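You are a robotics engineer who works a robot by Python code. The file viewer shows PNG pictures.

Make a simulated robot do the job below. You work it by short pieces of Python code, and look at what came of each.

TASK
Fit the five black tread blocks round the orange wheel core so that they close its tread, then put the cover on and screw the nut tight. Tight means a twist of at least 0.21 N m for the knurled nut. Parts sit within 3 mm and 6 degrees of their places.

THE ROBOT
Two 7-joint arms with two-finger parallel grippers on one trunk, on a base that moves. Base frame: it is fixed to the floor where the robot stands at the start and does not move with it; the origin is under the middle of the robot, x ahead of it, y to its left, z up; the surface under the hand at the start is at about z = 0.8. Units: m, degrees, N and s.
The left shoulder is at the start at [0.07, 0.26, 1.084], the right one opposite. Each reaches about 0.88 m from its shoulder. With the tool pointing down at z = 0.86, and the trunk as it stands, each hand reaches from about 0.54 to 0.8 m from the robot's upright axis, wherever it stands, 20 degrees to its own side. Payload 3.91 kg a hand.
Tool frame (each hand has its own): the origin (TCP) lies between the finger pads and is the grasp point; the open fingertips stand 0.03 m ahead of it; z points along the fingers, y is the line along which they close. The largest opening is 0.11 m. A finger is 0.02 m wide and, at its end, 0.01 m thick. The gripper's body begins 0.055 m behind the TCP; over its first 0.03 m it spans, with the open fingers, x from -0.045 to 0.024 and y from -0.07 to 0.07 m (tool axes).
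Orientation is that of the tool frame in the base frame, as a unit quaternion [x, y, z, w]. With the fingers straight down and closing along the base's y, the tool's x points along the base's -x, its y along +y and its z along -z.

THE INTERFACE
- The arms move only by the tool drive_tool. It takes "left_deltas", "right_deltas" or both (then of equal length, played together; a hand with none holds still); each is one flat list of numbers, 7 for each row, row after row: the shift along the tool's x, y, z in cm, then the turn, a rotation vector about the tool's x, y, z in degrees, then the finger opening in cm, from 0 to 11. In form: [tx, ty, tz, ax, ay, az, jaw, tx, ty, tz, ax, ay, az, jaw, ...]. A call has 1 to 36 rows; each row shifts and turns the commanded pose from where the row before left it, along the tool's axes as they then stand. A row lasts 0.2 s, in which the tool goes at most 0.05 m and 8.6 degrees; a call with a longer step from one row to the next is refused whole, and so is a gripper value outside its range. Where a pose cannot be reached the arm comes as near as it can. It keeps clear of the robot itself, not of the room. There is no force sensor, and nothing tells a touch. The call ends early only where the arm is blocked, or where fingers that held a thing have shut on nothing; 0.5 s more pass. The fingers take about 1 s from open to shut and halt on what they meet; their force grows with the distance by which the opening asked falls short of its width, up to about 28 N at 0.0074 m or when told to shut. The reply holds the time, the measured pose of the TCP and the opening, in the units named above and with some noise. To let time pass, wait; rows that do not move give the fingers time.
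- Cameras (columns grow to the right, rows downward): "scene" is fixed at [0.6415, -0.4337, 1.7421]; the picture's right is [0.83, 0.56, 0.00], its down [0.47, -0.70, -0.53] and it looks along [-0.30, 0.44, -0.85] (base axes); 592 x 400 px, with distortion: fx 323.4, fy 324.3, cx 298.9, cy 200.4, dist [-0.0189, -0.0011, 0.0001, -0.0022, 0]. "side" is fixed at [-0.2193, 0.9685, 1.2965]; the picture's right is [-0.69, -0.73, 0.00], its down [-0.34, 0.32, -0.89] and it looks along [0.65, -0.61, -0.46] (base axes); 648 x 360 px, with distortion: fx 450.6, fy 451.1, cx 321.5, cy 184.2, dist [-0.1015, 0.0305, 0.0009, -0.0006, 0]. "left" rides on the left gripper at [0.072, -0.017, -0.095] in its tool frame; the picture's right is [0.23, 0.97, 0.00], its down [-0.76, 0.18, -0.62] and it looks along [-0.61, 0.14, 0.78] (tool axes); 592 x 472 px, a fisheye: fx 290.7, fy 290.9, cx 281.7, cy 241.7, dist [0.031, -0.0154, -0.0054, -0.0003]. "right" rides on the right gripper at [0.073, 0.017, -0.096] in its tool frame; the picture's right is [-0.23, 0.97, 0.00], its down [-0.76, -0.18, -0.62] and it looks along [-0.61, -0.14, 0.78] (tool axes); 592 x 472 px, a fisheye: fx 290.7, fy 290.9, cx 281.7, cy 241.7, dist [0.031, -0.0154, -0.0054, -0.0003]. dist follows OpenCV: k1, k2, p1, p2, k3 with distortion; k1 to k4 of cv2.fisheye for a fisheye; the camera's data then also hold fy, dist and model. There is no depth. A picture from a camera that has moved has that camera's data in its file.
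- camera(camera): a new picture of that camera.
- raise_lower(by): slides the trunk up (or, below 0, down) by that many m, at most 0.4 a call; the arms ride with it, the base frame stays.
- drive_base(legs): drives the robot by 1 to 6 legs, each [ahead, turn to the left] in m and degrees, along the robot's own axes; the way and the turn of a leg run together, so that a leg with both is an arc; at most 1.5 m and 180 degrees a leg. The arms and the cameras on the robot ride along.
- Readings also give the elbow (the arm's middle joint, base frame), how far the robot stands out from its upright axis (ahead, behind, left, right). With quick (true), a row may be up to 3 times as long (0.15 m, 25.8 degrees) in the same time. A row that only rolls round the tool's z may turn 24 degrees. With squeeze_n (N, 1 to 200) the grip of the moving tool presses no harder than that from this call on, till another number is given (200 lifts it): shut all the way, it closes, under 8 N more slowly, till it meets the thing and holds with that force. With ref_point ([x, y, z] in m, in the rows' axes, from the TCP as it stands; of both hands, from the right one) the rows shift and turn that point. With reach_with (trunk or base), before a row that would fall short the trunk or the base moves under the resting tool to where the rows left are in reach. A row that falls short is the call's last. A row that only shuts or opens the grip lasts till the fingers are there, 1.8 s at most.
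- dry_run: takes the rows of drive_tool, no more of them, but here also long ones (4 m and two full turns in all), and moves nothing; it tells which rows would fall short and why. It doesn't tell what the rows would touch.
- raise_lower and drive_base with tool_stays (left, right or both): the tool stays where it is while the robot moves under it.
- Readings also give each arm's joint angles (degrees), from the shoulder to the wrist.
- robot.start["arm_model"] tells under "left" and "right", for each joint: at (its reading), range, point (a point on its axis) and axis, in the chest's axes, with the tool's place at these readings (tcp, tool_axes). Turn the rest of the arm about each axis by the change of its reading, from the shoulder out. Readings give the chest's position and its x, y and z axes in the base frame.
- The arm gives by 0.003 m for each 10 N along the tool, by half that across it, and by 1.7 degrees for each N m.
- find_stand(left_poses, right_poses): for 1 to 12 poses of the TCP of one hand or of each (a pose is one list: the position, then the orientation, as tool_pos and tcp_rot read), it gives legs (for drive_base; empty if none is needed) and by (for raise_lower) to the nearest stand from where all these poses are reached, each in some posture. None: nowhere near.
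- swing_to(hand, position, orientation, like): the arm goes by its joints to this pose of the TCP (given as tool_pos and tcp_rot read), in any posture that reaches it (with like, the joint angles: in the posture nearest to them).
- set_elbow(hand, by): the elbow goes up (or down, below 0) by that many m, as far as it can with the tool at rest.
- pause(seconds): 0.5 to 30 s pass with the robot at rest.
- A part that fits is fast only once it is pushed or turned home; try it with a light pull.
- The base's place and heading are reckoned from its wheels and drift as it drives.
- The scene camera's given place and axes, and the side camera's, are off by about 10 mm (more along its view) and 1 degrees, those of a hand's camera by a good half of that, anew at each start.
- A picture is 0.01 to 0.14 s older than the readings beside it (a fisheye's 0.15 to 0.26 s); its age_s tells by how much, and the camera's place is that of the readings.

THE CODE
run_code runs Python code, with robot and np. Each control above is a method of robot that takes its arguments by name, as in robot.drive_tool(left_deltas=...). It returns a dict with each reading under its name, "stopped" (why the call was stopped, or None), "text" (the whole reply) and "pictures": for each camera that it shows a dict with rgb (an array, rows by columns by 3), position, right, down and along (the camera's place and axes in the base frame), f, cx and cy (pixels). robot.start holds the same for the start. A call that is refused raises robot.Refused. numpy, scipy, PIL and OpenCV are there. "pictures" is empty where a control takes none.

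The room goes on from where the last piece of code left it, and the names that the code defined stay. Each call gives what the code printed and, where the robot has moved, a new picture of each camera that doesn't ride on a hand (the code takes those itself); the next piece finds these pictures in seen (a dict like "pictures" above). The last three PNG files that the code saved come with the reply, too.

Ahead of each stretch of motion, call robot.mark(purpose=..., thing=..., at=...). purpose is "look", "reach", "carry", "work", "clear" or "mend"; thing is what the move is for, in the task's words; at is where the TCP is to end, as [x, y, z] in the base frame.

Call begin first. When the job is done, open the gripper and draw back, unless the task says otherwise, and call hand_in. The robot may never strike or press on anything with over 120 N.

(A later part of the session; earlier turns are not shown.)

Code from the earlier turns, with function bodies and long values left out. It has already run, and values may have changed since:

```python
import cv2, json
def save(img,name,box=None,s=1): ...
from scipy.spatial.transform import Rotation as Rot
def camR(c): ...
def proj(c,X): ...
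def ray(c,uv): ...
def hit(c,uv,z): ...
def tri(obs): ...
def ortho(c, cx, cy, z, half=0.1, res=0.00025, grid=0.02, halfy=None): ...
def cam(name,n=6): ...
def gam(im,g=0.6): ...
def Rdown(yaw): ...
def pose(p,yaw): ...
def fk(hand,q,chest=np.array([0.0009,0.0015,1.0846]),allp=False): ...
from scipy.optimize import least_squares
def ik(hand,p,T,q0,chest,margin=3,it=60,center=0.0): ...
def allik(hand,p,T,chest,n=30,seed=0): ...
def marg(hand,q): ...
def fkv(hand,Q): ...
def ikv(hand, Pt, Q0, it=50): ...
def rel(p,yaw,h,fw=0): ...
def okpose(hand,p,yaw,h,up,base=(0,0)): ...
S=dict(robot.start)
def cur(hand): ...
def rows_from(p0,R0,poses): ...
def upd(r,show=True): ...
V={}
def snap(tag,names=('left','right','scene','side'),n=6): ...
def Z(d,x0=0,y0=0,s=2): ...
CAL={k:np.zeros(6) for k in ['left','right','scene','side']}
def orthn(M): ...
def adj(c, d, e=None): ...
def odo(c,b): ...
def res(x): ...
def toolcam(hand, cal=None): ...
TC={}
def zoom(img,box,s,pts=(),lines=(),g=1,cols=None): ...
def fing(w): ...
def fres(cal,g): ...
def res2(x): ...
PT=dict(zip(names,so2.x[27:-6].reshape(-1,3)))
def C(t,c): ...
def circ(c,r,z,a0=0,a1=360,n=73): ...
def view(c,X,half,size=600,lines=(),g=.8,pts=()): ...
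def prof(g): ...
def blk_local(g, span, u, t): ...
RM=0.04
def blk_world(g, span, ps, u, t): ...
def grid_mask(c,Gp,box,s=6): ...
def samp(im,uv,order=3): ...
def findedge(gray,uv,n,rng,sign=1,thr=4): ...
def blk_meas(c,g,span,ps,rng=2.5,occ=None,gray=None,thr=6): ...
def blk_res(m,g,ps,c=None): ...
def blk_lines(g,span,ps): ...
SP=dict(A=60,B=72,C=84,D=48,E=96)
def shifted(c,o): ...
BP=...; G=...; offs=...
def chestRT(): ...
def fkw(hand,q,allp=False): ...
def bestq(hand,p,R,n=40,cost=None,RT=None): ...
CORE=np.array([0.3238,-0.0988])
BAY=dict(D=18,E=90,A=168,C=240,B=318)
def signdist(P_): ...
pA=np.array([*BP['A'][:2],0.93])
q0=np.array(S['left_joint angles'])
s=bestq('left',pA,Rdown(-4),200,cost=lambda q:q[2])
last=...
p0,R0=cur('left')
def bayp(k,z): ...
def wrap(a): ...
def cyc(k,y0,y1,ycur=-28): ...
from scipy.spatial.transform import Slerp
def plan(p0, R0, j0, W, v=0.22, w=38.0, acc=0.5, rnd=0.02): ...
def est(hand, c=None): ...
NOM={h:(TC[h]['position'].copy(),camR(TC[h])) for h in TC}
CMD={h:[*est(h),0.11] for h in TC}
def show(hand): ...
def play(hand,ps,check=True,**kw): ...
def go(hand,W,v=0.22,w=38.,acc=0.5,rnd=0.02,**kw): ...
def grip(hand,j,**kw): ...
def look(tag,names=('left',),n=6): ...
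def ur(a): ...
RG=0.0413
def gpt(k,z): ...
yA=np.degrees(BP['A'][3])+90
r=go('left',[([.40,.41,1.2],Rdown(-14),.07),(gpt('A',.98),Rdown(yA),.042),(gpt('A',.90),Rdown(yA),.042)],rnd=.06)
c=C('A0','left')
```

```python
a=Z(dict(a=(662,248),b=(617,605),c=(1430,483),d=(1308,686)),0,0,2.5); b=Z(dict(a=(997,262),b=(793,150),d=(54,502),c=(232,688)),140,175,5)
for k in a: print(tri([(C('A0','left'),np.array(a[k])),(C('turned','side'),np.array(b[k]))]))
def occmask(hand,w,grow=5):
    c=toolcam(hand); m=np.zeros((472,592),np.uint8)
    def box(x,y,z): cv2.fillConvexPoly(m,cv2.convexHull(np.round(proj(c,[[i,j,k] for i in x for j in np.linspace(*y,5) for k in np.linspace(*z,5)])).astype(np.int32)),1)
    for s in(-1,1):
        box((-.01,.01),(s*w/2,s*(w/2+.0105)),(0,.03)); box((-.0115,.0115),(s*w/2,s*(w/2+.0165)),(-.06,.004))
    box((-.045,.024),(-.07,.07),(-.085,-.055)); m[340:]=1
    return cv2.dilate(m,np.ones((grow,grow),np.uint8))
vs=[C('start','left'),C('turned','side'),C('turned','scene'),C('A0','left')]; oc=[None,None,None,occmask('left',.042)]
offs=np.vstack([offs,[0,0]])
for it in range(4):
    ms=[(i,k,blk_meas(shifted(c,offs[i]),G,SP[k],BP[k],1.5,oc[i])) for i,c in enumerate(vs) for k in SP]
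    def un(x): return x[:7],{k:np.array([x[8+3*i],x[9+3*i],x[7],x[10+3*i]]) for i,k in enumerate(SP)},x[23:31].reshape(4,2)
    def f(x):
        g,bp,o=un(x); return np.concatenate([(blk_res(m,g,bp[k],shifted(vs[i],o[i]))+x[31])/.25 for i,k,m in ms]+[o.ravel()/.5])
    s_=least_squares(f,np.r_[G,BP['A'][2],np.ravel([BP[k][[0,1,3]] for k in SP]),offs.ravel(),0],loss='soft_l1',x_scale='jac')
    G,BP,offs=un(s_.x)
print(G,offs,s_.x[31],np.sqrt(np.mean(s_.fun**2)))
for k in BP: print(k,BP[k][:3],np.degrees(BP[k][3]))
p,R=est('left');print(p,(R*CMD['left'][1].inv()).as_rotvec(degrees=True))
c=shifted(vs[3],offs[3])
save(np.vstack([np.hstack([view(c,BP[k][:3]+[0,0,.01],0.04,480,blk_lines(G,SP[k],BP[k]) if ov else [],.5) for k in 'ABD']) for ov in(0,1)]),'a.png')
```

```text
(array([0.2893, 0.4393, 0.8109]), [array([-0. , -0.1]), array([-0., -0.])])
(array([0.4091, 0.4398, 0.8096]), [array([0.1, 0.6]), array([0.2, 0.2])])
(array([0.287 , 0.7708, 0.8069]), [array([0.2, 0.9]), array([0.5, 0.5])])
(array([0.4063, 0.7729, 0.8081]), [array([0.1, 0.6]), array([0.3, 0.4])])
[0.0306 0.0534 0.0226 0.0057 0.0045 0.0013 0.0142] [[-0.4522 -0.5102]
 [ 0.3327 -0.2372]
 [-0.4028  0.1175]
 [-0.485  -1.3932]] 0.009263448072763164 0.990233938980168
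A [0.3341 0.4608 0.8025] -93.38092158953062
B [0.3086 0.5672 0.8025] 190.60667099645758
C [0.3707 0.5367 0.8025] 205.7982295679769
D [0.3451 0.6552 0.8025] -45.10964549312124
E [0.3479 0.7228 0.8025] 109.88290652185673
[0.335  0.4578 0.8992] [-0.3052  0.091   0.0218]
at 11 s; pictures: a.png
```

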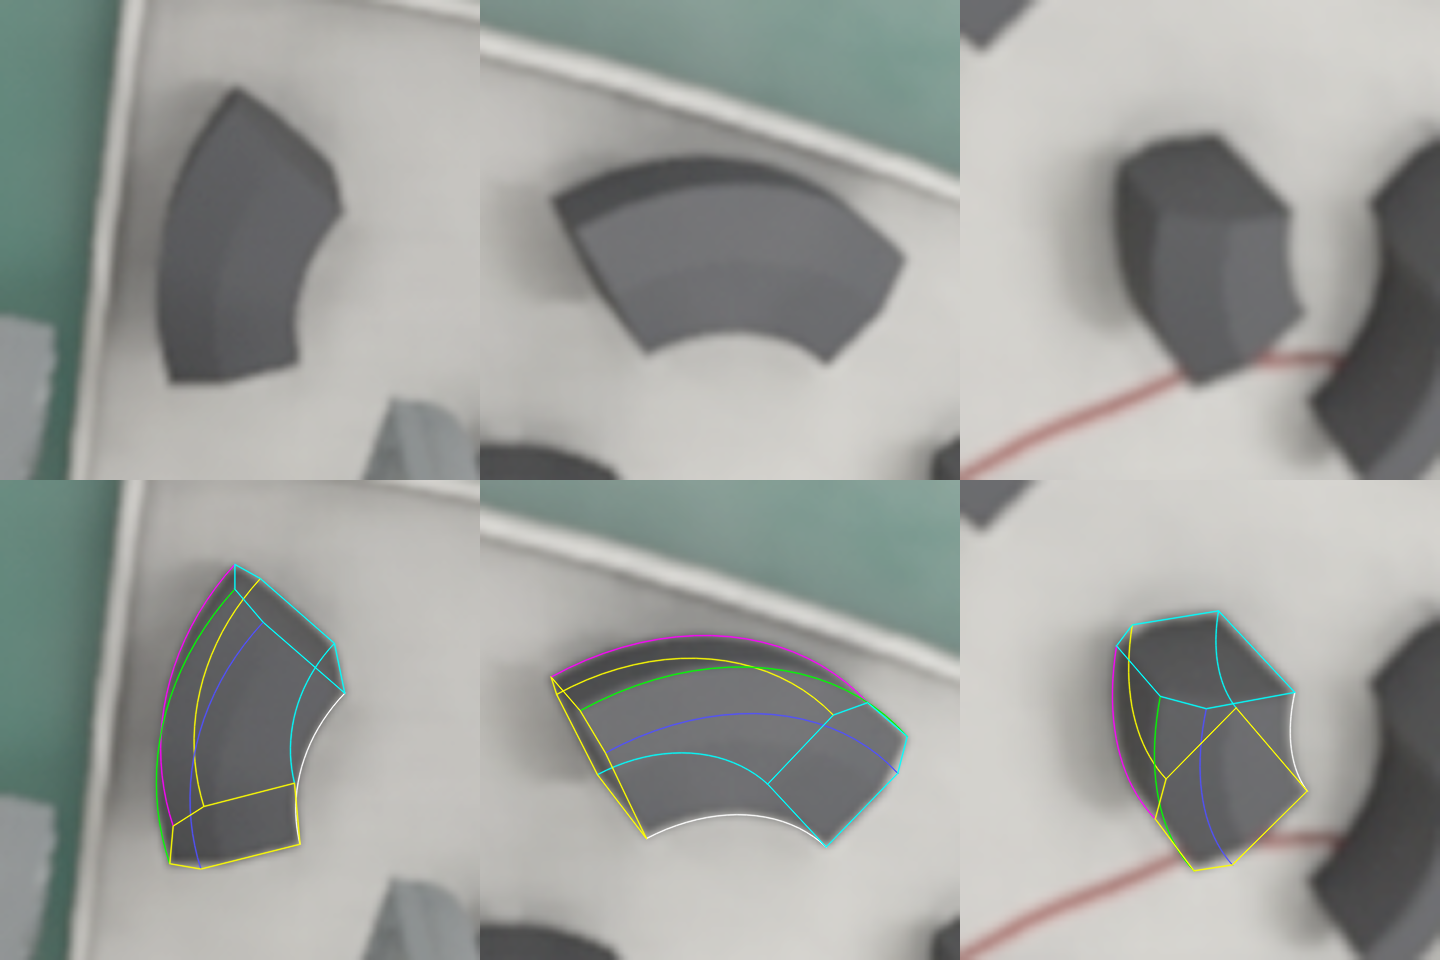

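```python
def prof(g):
    r1,r2,H,cr,ch=g[:5]; cb,hb=g[7:9]
    return np.array([[r1,0],[r2-cb,0],[r2,hb],[r2,H-ch],[r2-cr,H],[r1,H]])
G=np.r_[G[:3],0.0105,G[4:7],0.0105,0.004]; G[2]=0.0235
for it in range(5):
    ms=[(i,k,blk_meas(shifted(c,offs[i]),G,SP[k],BP[k],1.5,oc[i])) for i,c in enumerate(vs) for k in SP]
    def un(x): return np.r_[x[:7],x[32:34]],{k:np.array([x[8+3*i],x[9+3*i],x[7],x[10+3*i]]) for i,k in enumerate(SP)},x[23:31].reshape(4,2)
    def f(x):
        g,bp,o=un(x); return np.concatenate([(blk_res(m,g,bp[k],shifted(vs[i],o[i]))+x[31])/.25 for i,k,m in ms]+[o.ravel()/.5])
    s_=least_squares(f,np.r_[G[:7],BP['A'][2],np.ravel([BP[k][[0,1,3]] for k in SP]),offs.ravel(),0,G[7:]],loss='soft_l1',x_scale='jac')
    G,BP,offs=un(s_.x)
print(G,offs,s_.x[31],np.sqrt(np.mean(s_.fun**2)))
for k in BP: print(k,BP[k][:3],np.degrees(BP[k][3]))
c=shifted(vs[3],offs[3])
save(np.vstack([np.hstack([view(c,BP[k][:3]+[0,0,.01],0.04,480,blk_lines(G,SP[k],BP[k]) if ov else [],.5) for k in 'ABD']) for ov in(0,1)]),'a.png')
def fitblk(c,k,ps,free=(0,1,3),occ=None,its=(3,2,1.2,1.2),gray=None,thr=6,prior=None):
    ps=np.array(ps,float); free=list(free); p00=ps.copy()
    for rng in its:
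        m=blk_meas(c,G,SP[k],ps,rng,occ,gray,thr)
        def f(x):
            q=ps.copy();q[free]=x; r=blk_res(m,G,q)/.25
            return r if prior is None else np.r_[r,(x-p00[free])/np.array(prior)]
        s=least_squares(f,ps[free],loss='soft_l1',x_scale='jac'); ps[free]=s.x
    return ps,len(m['e']),np.sqrt(np.mean(s.fun**2))*.25
def handcam(hand,tag,p,R):
    c=toolcam(hand); o=dict(c); o['rgb']=V[tag][hand]['rgb']; o['position']=p+R.apply(c['position'])
    for k in['right','down','along']: o[k]=R.apply(c[k])
    return o
p,R=est('left'); c=handcam('left','A0',p,R)
for k in 'ABC': print(fitblk(c,k,BP[k],(0,1,2,3),oc[3]),fitblk(c,k,BP[k],(0,1,3),oc[3]))
```

```text
[0.0306 0.0534 0.0227 0.0091 0.0046 0.0015 0.0064 0.0086 0.0045] [[-0.4028 -0.4115]
 [ 0.2476 -0.2678]
 [-0.3597  0.122 ]
 [-0.4166 -1.2037]] -0.004842555671546083 0.9207204032704909
A [0.3341 0.4607 0.8025] -93.34651612813596
B [0.3084 0.5671 0.8025] 190.57937817118443
C [0.3705 0.5366 0.8025] 205.6879911613862
D [0.3451 0.655  0.8025] -45.19846167341646
E [0.3477 0.7227 0.8025] 110.08031836925656
(array([ 0.333 ,  0.4616,  0.8034, -1.6269]), 59, np.float64(0.17084825715615434)) (array([ 0.3334,  0.4617,  0.8025, -1.6275]), 60, np.float64(0.20063205048721727))
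(array([0.3077, 0.568 , 0.8022, 3.325 ]), 58, np.float64(0.1466341102716134)) (array([0.3076, 0.5678, 0.8025, 3.3246]), 58, np.float64(0.1468554205991))
(array([0.3706, 0.5386, 0.8006, 3.5829]), 37, np.float64(0.12369185717531356)) (array([0.3696, 0.5374, 0.8025, 3.5929]), 37, np.float64(0.17723941790538966))
at 11 s; pictures: a.png
```

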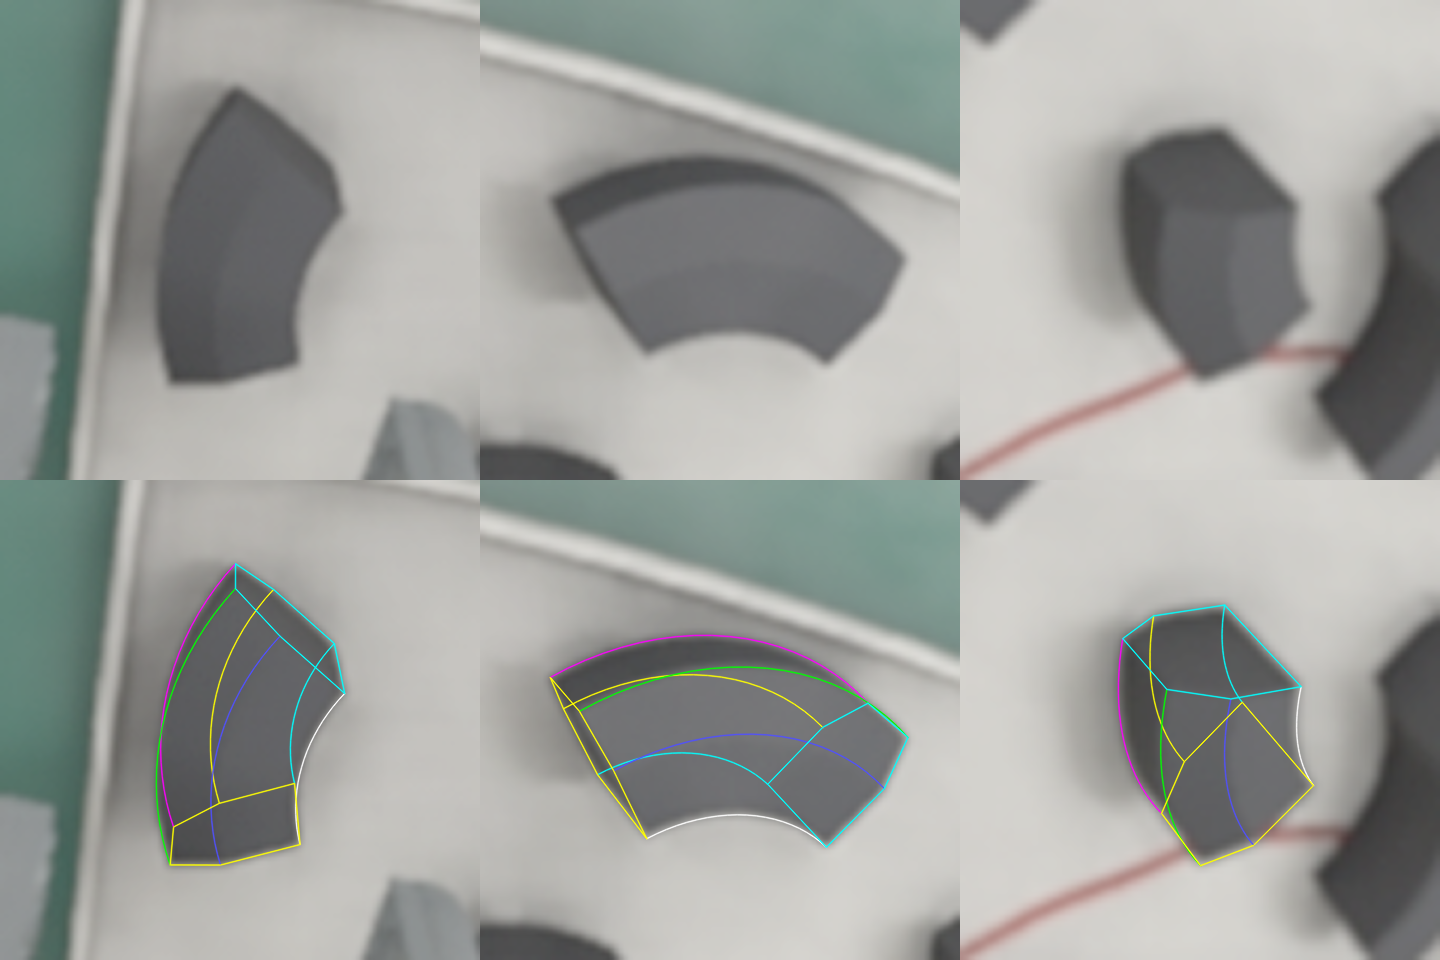

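```python
BP['A']=fitblk(c,'A',BP['A'],(0,1,3),oc[3])[0]
CMD['left'][:2]=p,R
yA=np.degrees(BP['A'][3])+90
go('left',[(gpt('A',.8452),Rdown(yA),.042)],v=.12,acc=.3)
look('A1'); p,R=est('left'); c=handcam('left','A1',p,R); print(p)
ps,n,e=fitblk(c,'A',BP['A'],(0,1,2,3),occmask('left',.042)); print(ps,n,e,ps-BP['A'])
def toolW(p,R,L): return [p+R.apply(l) for l in L]
save(np.hstack([view(c,BP['A'][:3]+[0,0,.02],0.05,700,L,.6) for L in([],blk_lines(G,60,ps)+toolW(p,R,fing(.042)))]),'a.png')
```

```text
left meas [0.3329 0.463  0.8472] cmd [0.3333 0.4604 0.8452] diff mm [-0.4  2.6  2. ] rot [ 0.23 -0.12 -0.07] w 0.0419 [30.6, 82.2, -123.5, 101.9, 2.7, -18.9, 117.8] t 13.4 chest 1.414 None
[0.3327 0.4628 0.8466]
[ 0.3316  0.4635  0.8046 -1.6277] 52 0.19401133058199083 [-0.0018  0.0018  0.0021 -0.0002]
at 13 s; pictures: scene, side, a.png
```

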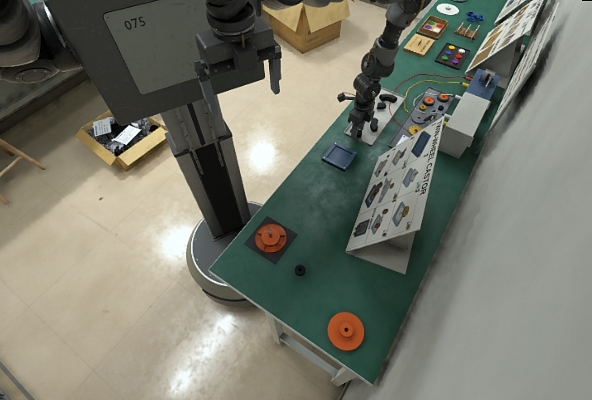

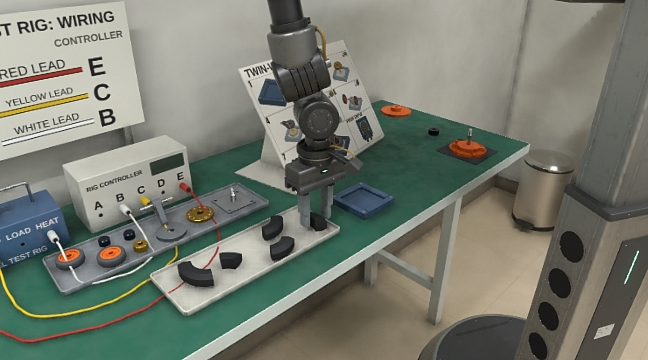

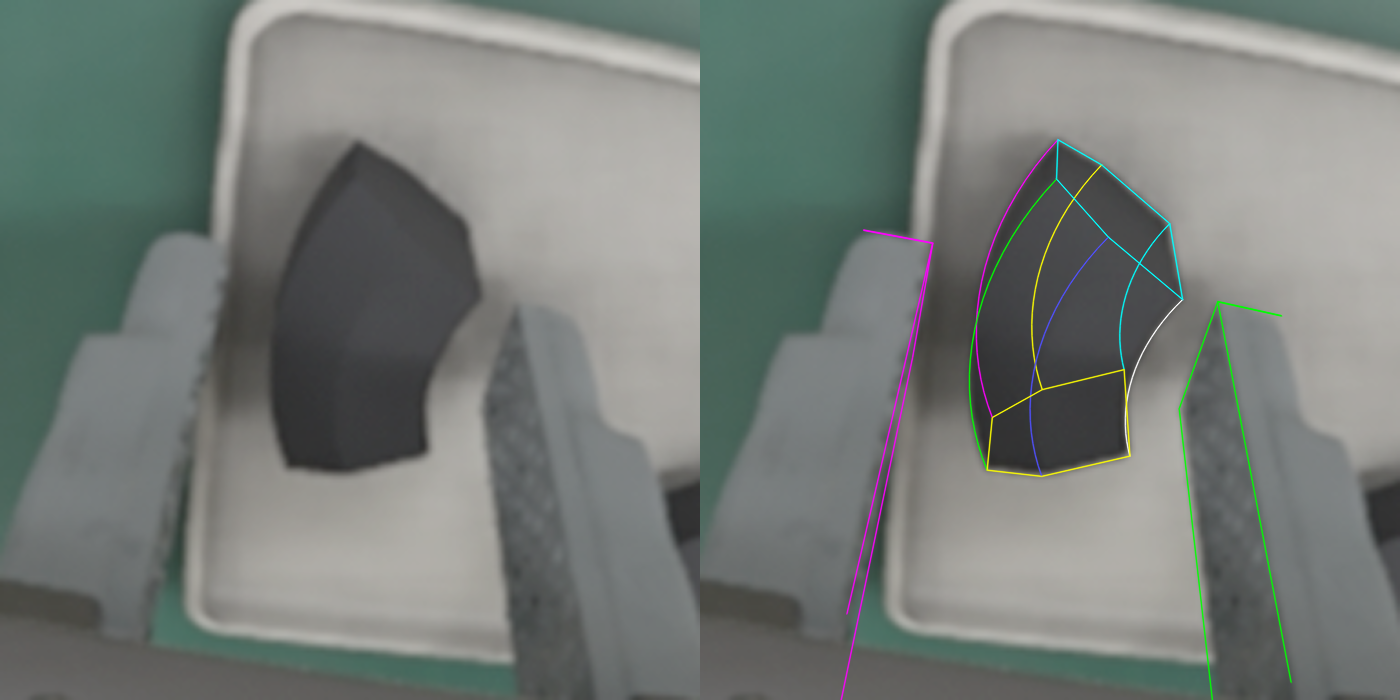

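```python
def fedges(w,fp):
    dw,hw,zt=fp; out=[]
    for s in(-1,1):
        y=s*(w+dw)/2
        z=np.linspace(-.025,.026,18); out+=[[(-hw,y,a),(-hw,y,a+.001)] for a in z]
        out+=[[(a,y,zt),(a+.001,y,zt)] for a in np.linspace(-.007,.007,8)]
        out+=[[(hw,y+s*a,zt),(hw,y+s*a+.0005,zt)] for a in np.linspace(.0015,.005,6)]
    return np.array(out)
def coledge(img,uv,n,rng,thr=5):
    d=np.arange(-rng-.5,rng+.51,.1); q=uv[:,None]+n[:,None]*d[None,:,None]
    pr=np.stack([samp(img[...,i].astype(np.float32),q) for i in range(3)],-1)
    gr=np.sqrt(((pr[:,10:]-pr[:,:-10])**2).mean(-1)); k=gr.argmax(1)
    return uv+n*d[5:-5][k][:,None],(k>0)&(k<gr.shape[1]-1)&(gr.max(1)>thr),gr.max(1)
def nrm(c,E):
    uv=proj(c,E[:,0]); tv=proj(c,E[:,1])-uv; n=np.c_[tv[:,1],-tv[:,0]]; return uv,n/np.linalg.norm(n,axis=1)[:,None]
FP=np.array([.0015,.01,.03])
def fmeas(hand,tag,w,cal,rng):
    c=toolcam(hand,cal); uv,n=nrm(c,fedges(w,FP)); e,ok,st=coledge(V[tag][hand]['rgb'],uv,n,rng,10); return dict(hand=hand,w=w,e=e,n=n,ok=ok,tag=tag)
def fr(m,cal,fp): return ((proj(toolcam(m['hand'],cal),fedges(m['w'],fp)[:,0])-m['e'])*m['n']).sum(1)[m['ok']]
cal=CAL['left'].copy()
for rng in(3,2,1.5):
    fm=[fmeas('left',t,w,cal,rng) for t,w in[('start',.11),('up',.11),('turned',.11),('A0',.042),('A1',.042)]]
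    f=lambda x:np.concatenate([fr(m,x[:6],[x[6],x[7],.03])/.4 for m in fm]+[(x[3:6]-CAL['left'][3:])/.002,[(x[7]-.01)/.0005]])
    s_=least_squares(f,np.r_[cal,FP[:2]],loss='soft_l1',x_scale='jac'); cal=s_.x[:6];FP[:2]=s_.x[6:]
    print(s_.x,np.sqrt(np.mean(s_.fun**2))*.4,np.sqrt(np.diag(np.linalg.inv(s_.jac.T@s_.jac))))
c=toolcam('left',cal)
save(np.vstack([zoom(V[m['tag']]['left']['rgb'],(110,160,440,330),4,pts=m['e'][m['ok']],lines=[proj(c,l) for l in fing(m['w']+FP[0])]) for m in(fm[2],fm[4])]),'a.png')
```

```text
[ 0.0015 -0.0011 -0.0131  0.002   0.0047 -0.0005  0.0012  0.0096] 0.7367920002279419 [0.0002 0.0003 0.0003 0.0022 0.0015 0.0007 0.0002 0.0001]
[ 0.001  -0.0013 -0.0125  0.0014  0.0074 -0.0015  0.0007  0.0095] 0.3759943453319928 [0.0002 0.0003 0.0003 0.002  0.0015 0.0007 0.0001 0.0001]
[ 0.001  -0.0013 -0.0125  0.0015  0.0077 -0.0016  0.0008  0.0095] 0.38134245814379114 [0.0003 0.0003 0.0003 0.0021 0.0016 0.0007 0.0001 0.0001]
at 13 s; pictures: a.png
```

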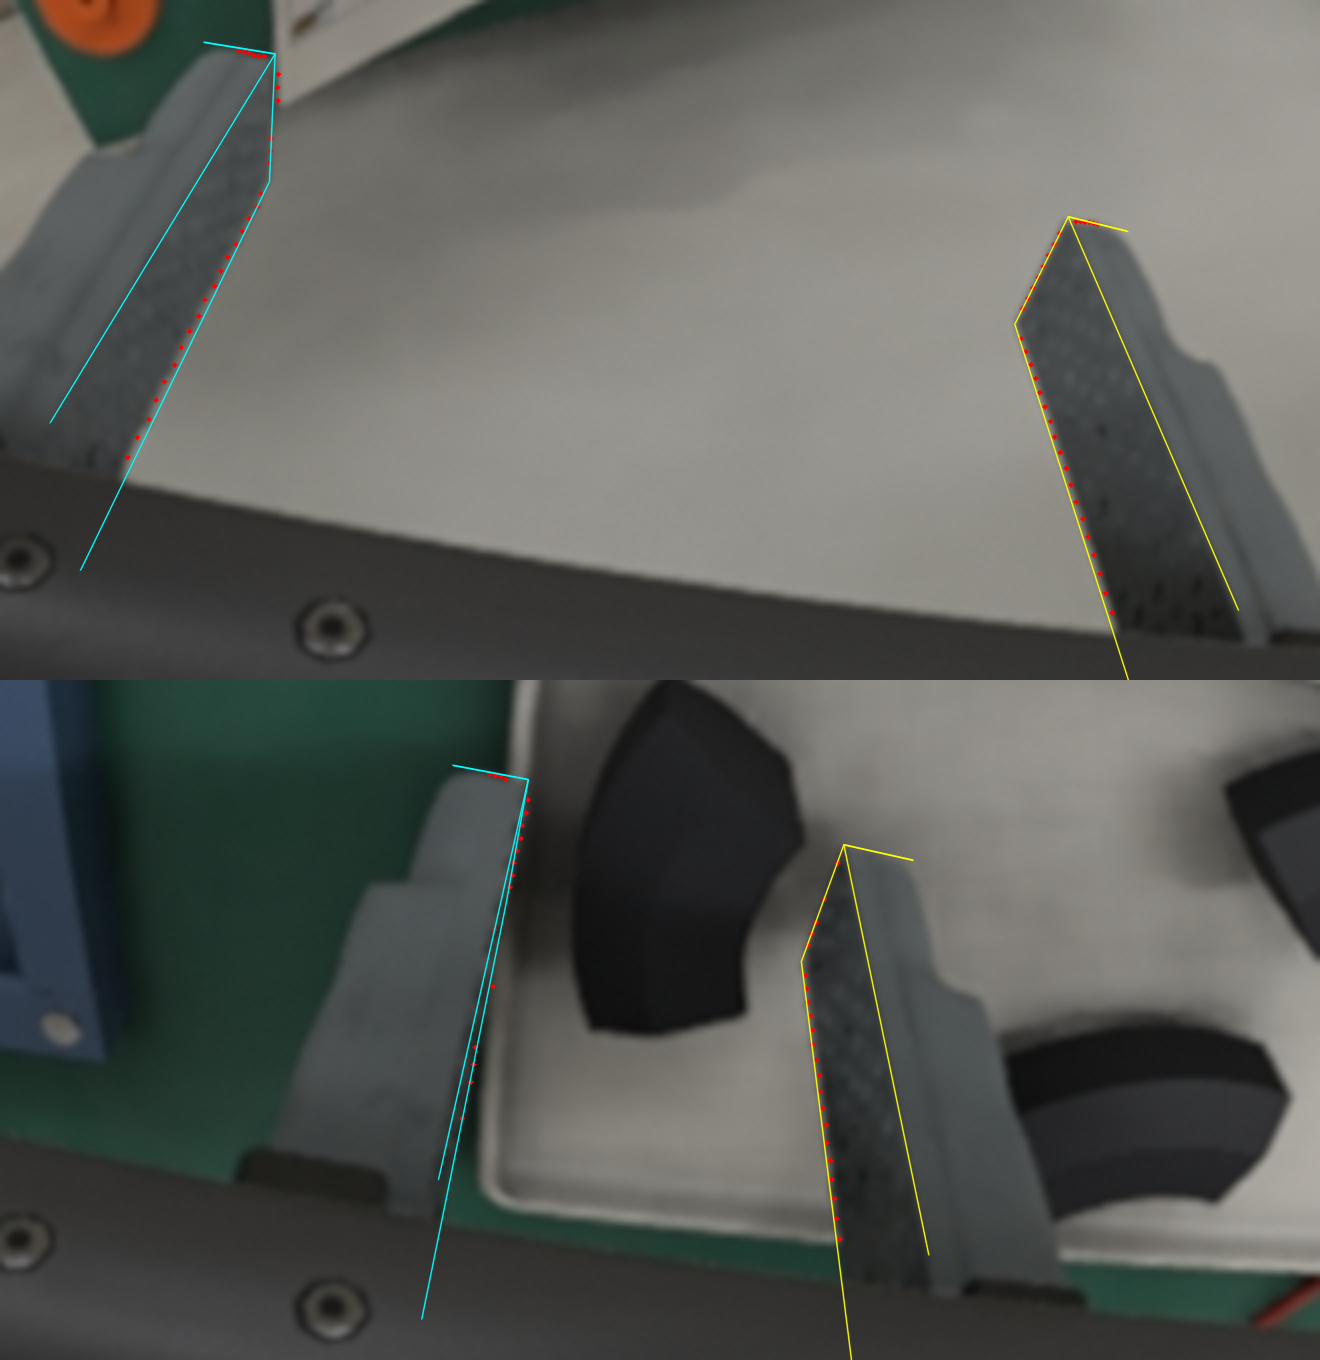

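```python
f=lambda x:np.concatenate([fr(m,x[:6],[x[6],x[7],.03])/.4 for m in fm]+[(x[3:6]-CAL['left'][3:])/.0004,[(x[7]-.01)/.0005]])
s_=least_squares(f,np.r_[cal,FP[:2]],loss='linear',x_scale='jac'); print(s_.x); CAL['left']=s_.x[:6]; FP[:2]=s_.x[6:]
p,R=CMD['left'][:2]; c=handcam('left','A1',p,R)
ps,n,e=fitblk(c,'A',BP['A'],(0,1,2,3),occmask('left',.042)); print(ps,n,e,'depth',ps[2]+G[2]-(p[2]-.03))
BP['A']=ps
DEP=0.010
tg=gpt('A',ps[2]+G[2]-DEP+.03); print(tg-p)
play('left',[(tg,R,.034),(tg,R,0.0)],False,squeeze_n=16)
look('A2'); c=handcam('left','A2',tg,R); w=S['left_width']
ps,n,e=fitblk(c,'A',BP['A'],(0,1,2,3),occmask('left',w)); print(ps,n,e,ps-BP['A'],'depth',ps[2]+G[2]-(tg[2]-.03))
save(np.hstack([view(c,BP['A'][:3]+[0,0,.02],0.05,700,L,.6) for L in([],blk_lines(G,60,ps)+toolW(tg,R,fing(w)))]),'a.png')
```

```text
[ 0.0021 -0.0014 -0.0128 -0.0001  0.0006 -0.0019  0.0008  0.0095]
[ 0.3319  0.4612  0.8048 -1.6237] 52 0.20575477898618494 depth 0.012252828160941087
[-0.0015 -0.0005  0.0023]
left meas [0.3308 0.4625 0.8491] cmd [0.3318 0.4599 0.8475] diff mm [-1.   2.6  1.6] rot [ 0.23 -0.01 -0.07] w 0.0243 [30.5, 82.5, -123.3, 102.4, 2.6, -19.1, 117.7] t 15.0 chest 1.4141 None
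[ 0.3321  0.4605  0.8043 -1.6206] 23 0.13647383941220895 [ 0.0002 -0.0007 -0.0005  0.0031] depth 0.009521438057818021
at 15 s; pictures: scene, side, a.png
```

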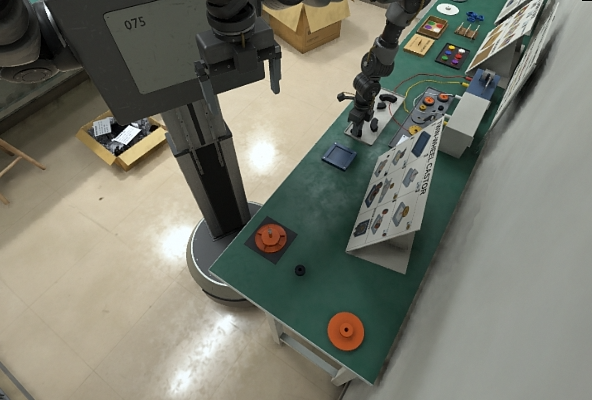

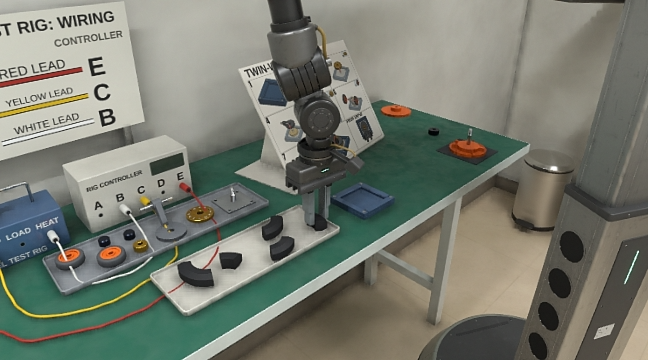

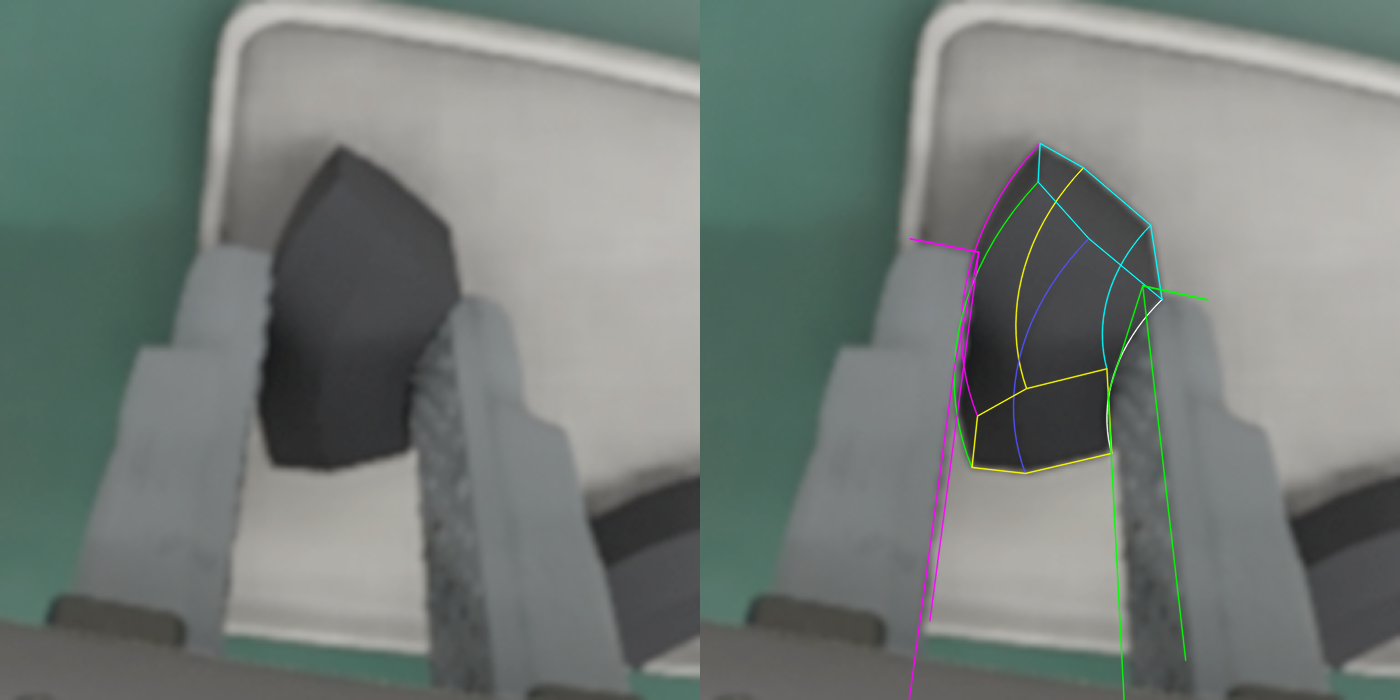

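```python
INH={}
def inhand(ps,p,R):
    Rb=Rot.from_euler('z',ps[3])*(Rot.from_rotvec([ps[4],ps[5],0]) if len(ps)>4 else Rot.identity())
    return R.inv().apply(ps[:3]-p),R.inv()*Rb
INH['A']=inhand(ps,tg,R)
pe,Re=est('left'); print(pe-CMD['left'][0]); CMD['left'][0]=CMD['left'][0]+[-.0007,.0024,.0015]; CMD['left'][1]=Rot.from_rotvec([.2,-.05,0],degrees=True)*CMD['left'][1]
def bayp(k,z): return np.array([*(CORE+RG*ur(np.radians(BAY[k]))[:2]),z])
def carry(k,y0,y1,zend=.885,zc=.905,via=None):
    p=CMD['left'][0]; b=bayp(k,zc); m=np.array([.35,.2,zc])
    W=[(p+[0,0,.03],Rdown(y0),0),(np.array([p[0],p[1]-.02,zc]),Rdown(y0),0),(m,Rdown(y0+(y1-y0)*(p[1]-.2)/(p[1]-b[1])),0),(b,Rdown(y1),0),(bayp(k,zend),Rdown(y1),0)]
    robot.mark(purpose='carry',thing='tread block (%d degree arc) to its bay in the wheel core'%SP[k],at=list(map(float,bayp(k,.849))))
    return go('left',W,v=.21,w=40,acc=.35,rnd=.02)
carry('A',yA,BAY['A']+90-360)
look('A3',('left','right','scene','side')); p,R=est('left'); print(p); c=handcam('left','A3',p,R)
save(zoom(c['rgb'],(0,0,592,472),2.5,g=.8),'a.png')
save(view(c,[*CORE,.815],0.07,1200,[],.8),'b.png')
```

```text
[-0.0011  0.0025  0.0006]
left meas [0.3441 0.1831 0.907 ] cmd [ 0.2834 -0.0902  0.885 ] diff mm [ 60.7 273.3  22. ] rot [-0.18 -0.15 49.02] w 0.0 [52.1, 55.2, -112.5, 129.0, -54.9, -49.3, 126.9] t 17.5 chest 1.4145 stopped in row 10 (left hand): the held thing left the tool; the commanded pose is now the measured one
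time: 17.5
left_tool_pos: [0.3441, 0.1831, 0.907]
left_tcp_rot: [0.446, 0.895, 0.0, 0.002]
left_width: 0.0
left_joint angles: [52.1, 55.2, -112.5, 129.0, -54.9, -49.3, 126.9]
left_elbow: [0.4807, 0.3735, 1.2565]
right_tool_pos: [0.3031, -0.0898, 1.3732]
right_tcp_rot: [0.24, 0.971, 0.0, -0.001]
right_width: 0.11
right_joint angles: [142.0, -6.3, -97.0, 113.0, -52.9, 41.1, -139.8]
right_elbow: [0.1796, -0.3063, 1.7069]
left joints allow a turn about the tool's z of: [300.0, -40.0]
trunk travel left (down, up): [-0.925, 0.015]
robot x, y, heading: [0.0002, 0.0005, -28.0]
stands out: [0.377, 0.284, 0.63, 0.323]
chest position: [0.0002, 0.0015, 1.4145]
chest axes: [[0.8845, -0.4665, 0.0006], [0.4665, 0.8845, -0.0011], [0.0, 0.0013, 1.0]]
stopped in row 10 (left hand): the held thing left the tool; the commanded pose is now the measured one
Traceback (most recent call last):
  File "code27", line 14, in <module>
    carry('A',yA,BAY['A']+90-360)
    ~~~~~^^^^^^^^^^^^^^^^^^^^^^^^
  File "code27", line 13, in carry
    return go('left',W,v=.21,w=40,acc=.35,rnd=.02)
  File "code21", line 32, in go
    def go(hand,W,v=0.22,w=38.,acc=0.5,rnd=0.02,**kw): return play(hand,plan(*CMD[hand],W,v,w,acc,rnd),**kw)
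                                                              ~~~~^^^^^^^^^^^^^^^^^^^^^^^^^^^^^^^^^^^^^^^^^^
  File "code21", line 30, in play
    if r['stopped']: print(r['text']); raise Exception('stopped')
                                       ^^^^^^^^^^^^^^^^^^^^^^^^^^
Exception: stopped
at 17 s; pictures: scene, side
```

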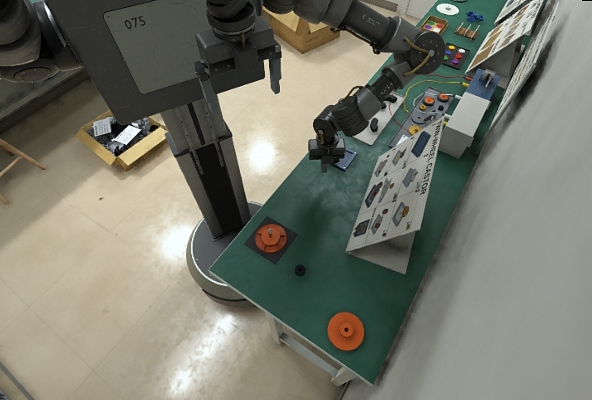

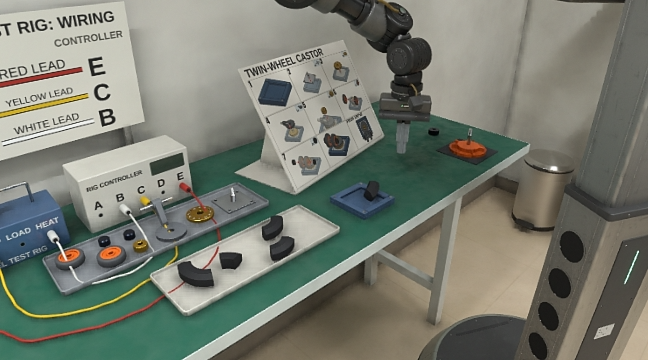

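```python
CMD['left']=[*est('left'),0.0]
look('M0',('left','right','scene','side')); p,R=est('left'); print(p); c=handcam('left','M0',p,R)
save(zoom(c['rgb'],(0,0,592,472),2.5,g=.7),'a.png')
X=[.33,.29,.825]
save(np.hstack([view(c,X,0.07,600,[],.6),view(C('M0','side'),X,0.07,600,[],.6),view(C('M0','scene'),X,0.07,600,[],.6)]),'b.png')
save(view(c,[*CORE,.815],0.07,900,[],.8),'c.png')
```

```text
[0.3438 0.1829 0.907 ]
at 17 s; pictures: a.png, b.png, c.png
```

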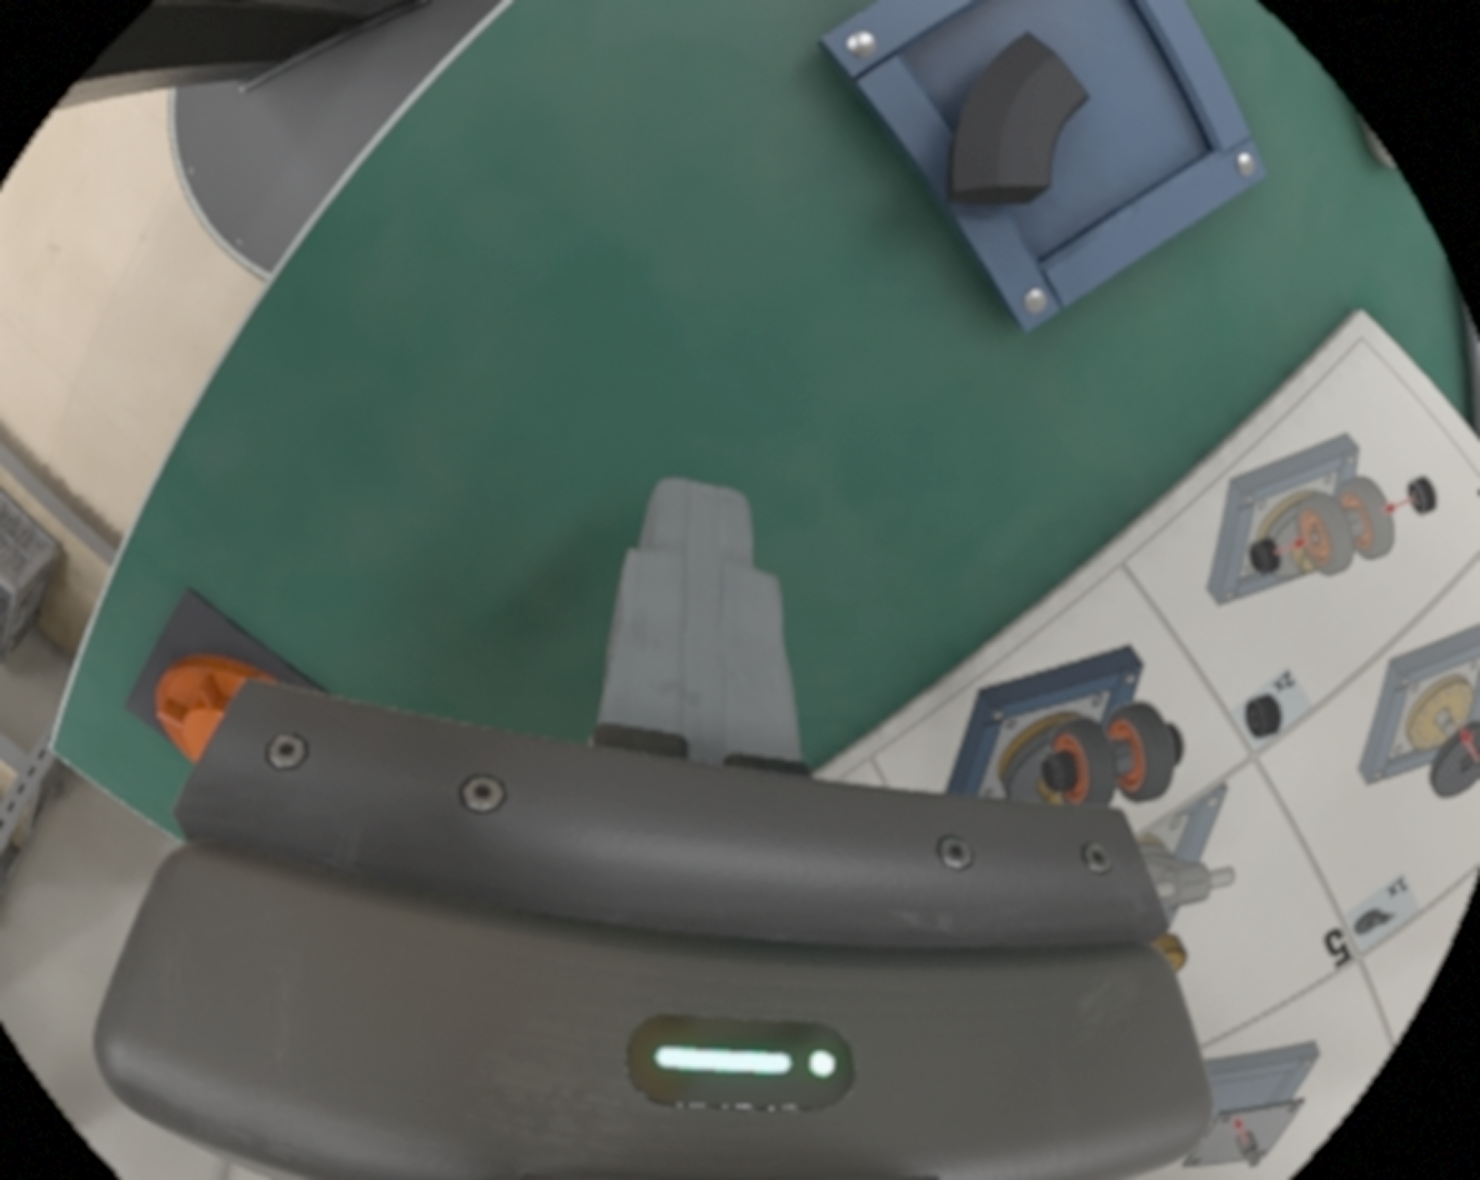

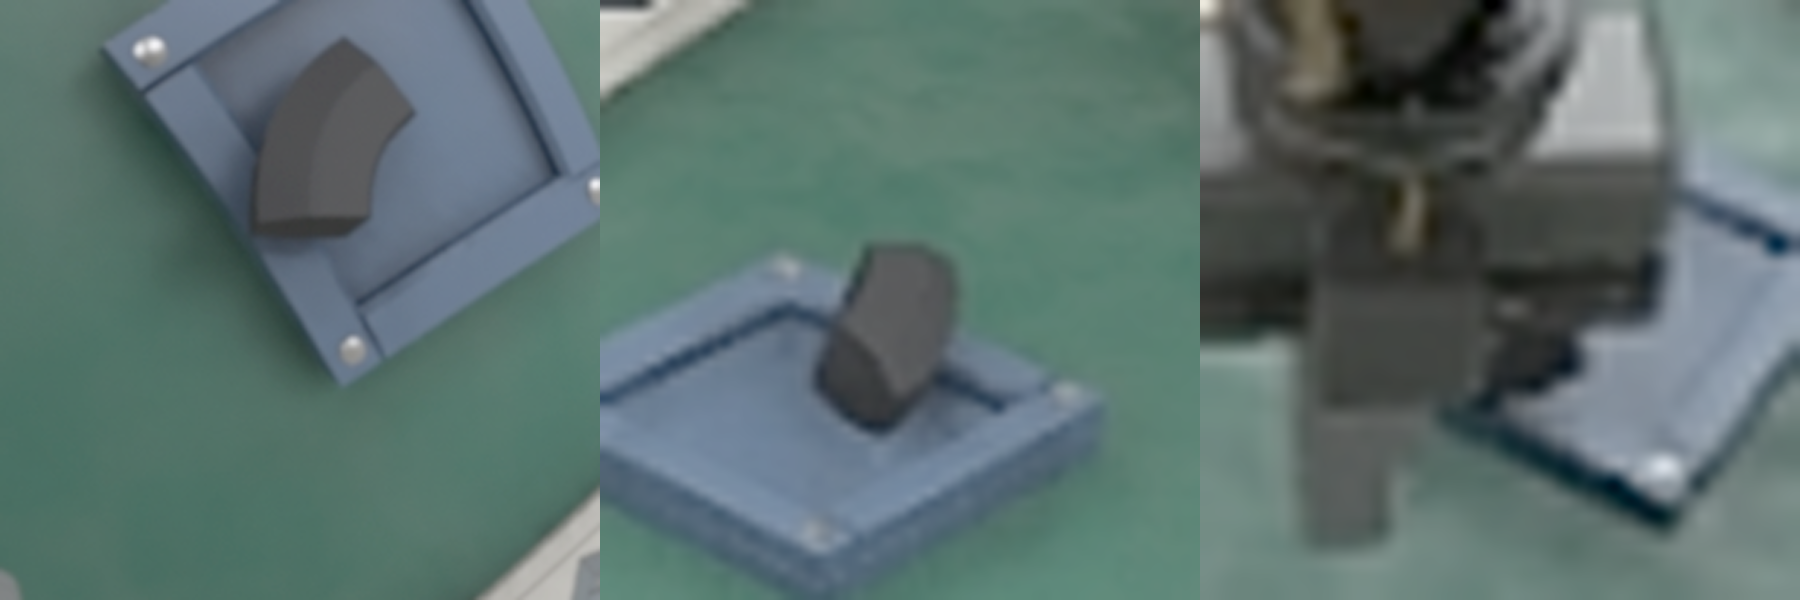

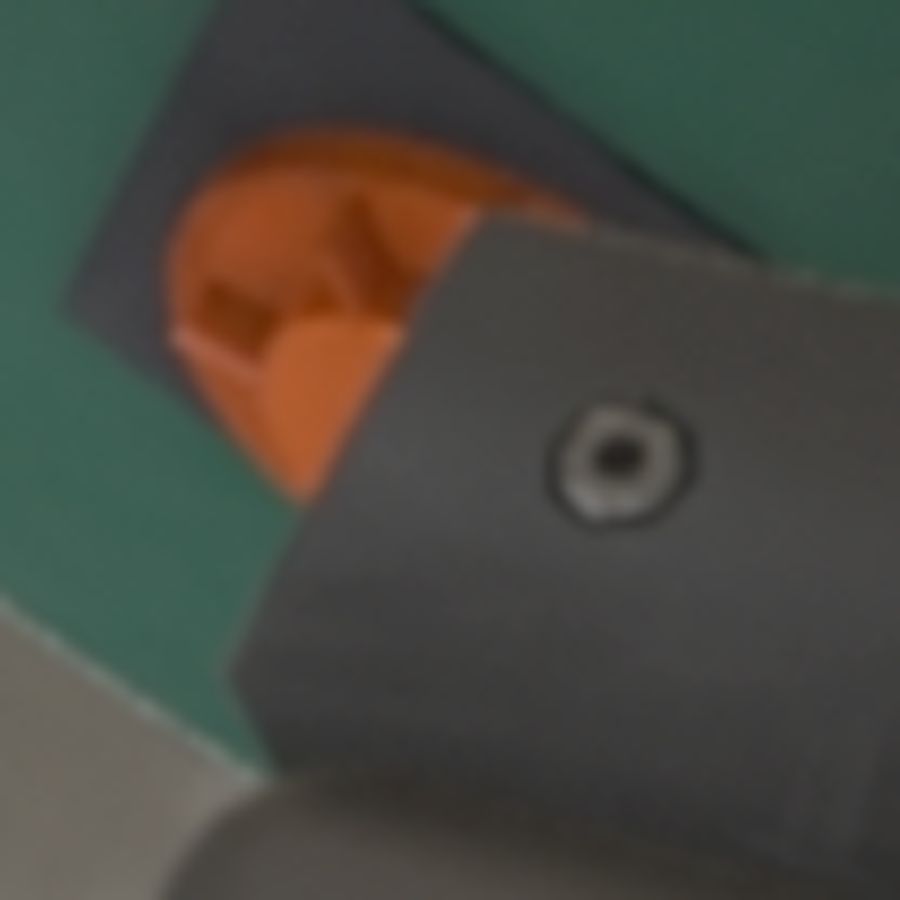

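```python
cs=shifted(C('M0','side'),offs[1])
print([ (proj(c,PT[k])+.5)*2.5 for k in('s00','s10','s11')])
a=Z(dict(a=(1087,96),b=(1049,187),c=(948,190),d=(1028,32)),0,0,2.5)
ut=np.array([[-1,5],[1,5],[1,3],[-1,3]],float)
s_=least_squares(lambda x:np.r_[(proj(c,blk_world(G,60,x,ut[:,0],ut[:,1]))-np.array(list(a.values()))).ravel(),(x[2]-.811)/.002,x[4:]/.3],[.33,.3,.811,np.radians(-140),0,0]); ps=s_.x; print(ps,s_.fun)
def fitmulti(cams,k,ps,its=(3,2,1.5,1.2,1.2),occs=None,free=range(6),grays=None):
    ps=np.array(ps,float); free=list(free)
    for rng in its:
        ms=[blk_meas(cc,G,SP[k],ps,rng,occs[i] if occs else None,cc['rgb'].max(2).astype(np.float32),4) for i,cc in enumerate(cams)]
        def f(x): q=ps.copy();q[free]=x; return np.concatenate([blk_res(m,G,q)/.25 for m in ms])
        s=least_squares(f,ps[free],loss='soft_l1',x_scale='jac'); ps[free]=s.x
    return ps,[len(m['e']) for m in ms],np.sqrt(np.mean(s.fun**2))*.25
ps,n,e=fitmulti([c,cs],'A',ps); print(ps[:3],np.degrees(ps[3:]),n,e); PSM=ps
save(np.hstack([view(cc,ps[:3],0.05,600,blk_lines(G,60,ps),.6) for cc in(c,cs)]),'b.png')
save(np.hstack([zoom(V[t]['left']['rgb'],(170,150,390,330),4,g=.8) for t in('A1','A2')]),'a.png')
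```

```text
[array([858.0804,  54.414 ]), array([1029.4871,  308.5781]), array([1242.0215,  170.3889])]
[ 0.3326  0.2982  0.8119 -2.6551  0.2072  0.3126] [ 0.2941  0.534  -1.1569 -0.1321  1.1537 -0.1632 -0.3638 -0.2704  0.4557  0.6906  1.042 ]
[0.3329 0.298  0.8122] [-152.1367   14.8752   15.7703] [51, 47] 0.4008976913913995
at 17 s; pictures: b.png, a.png
```

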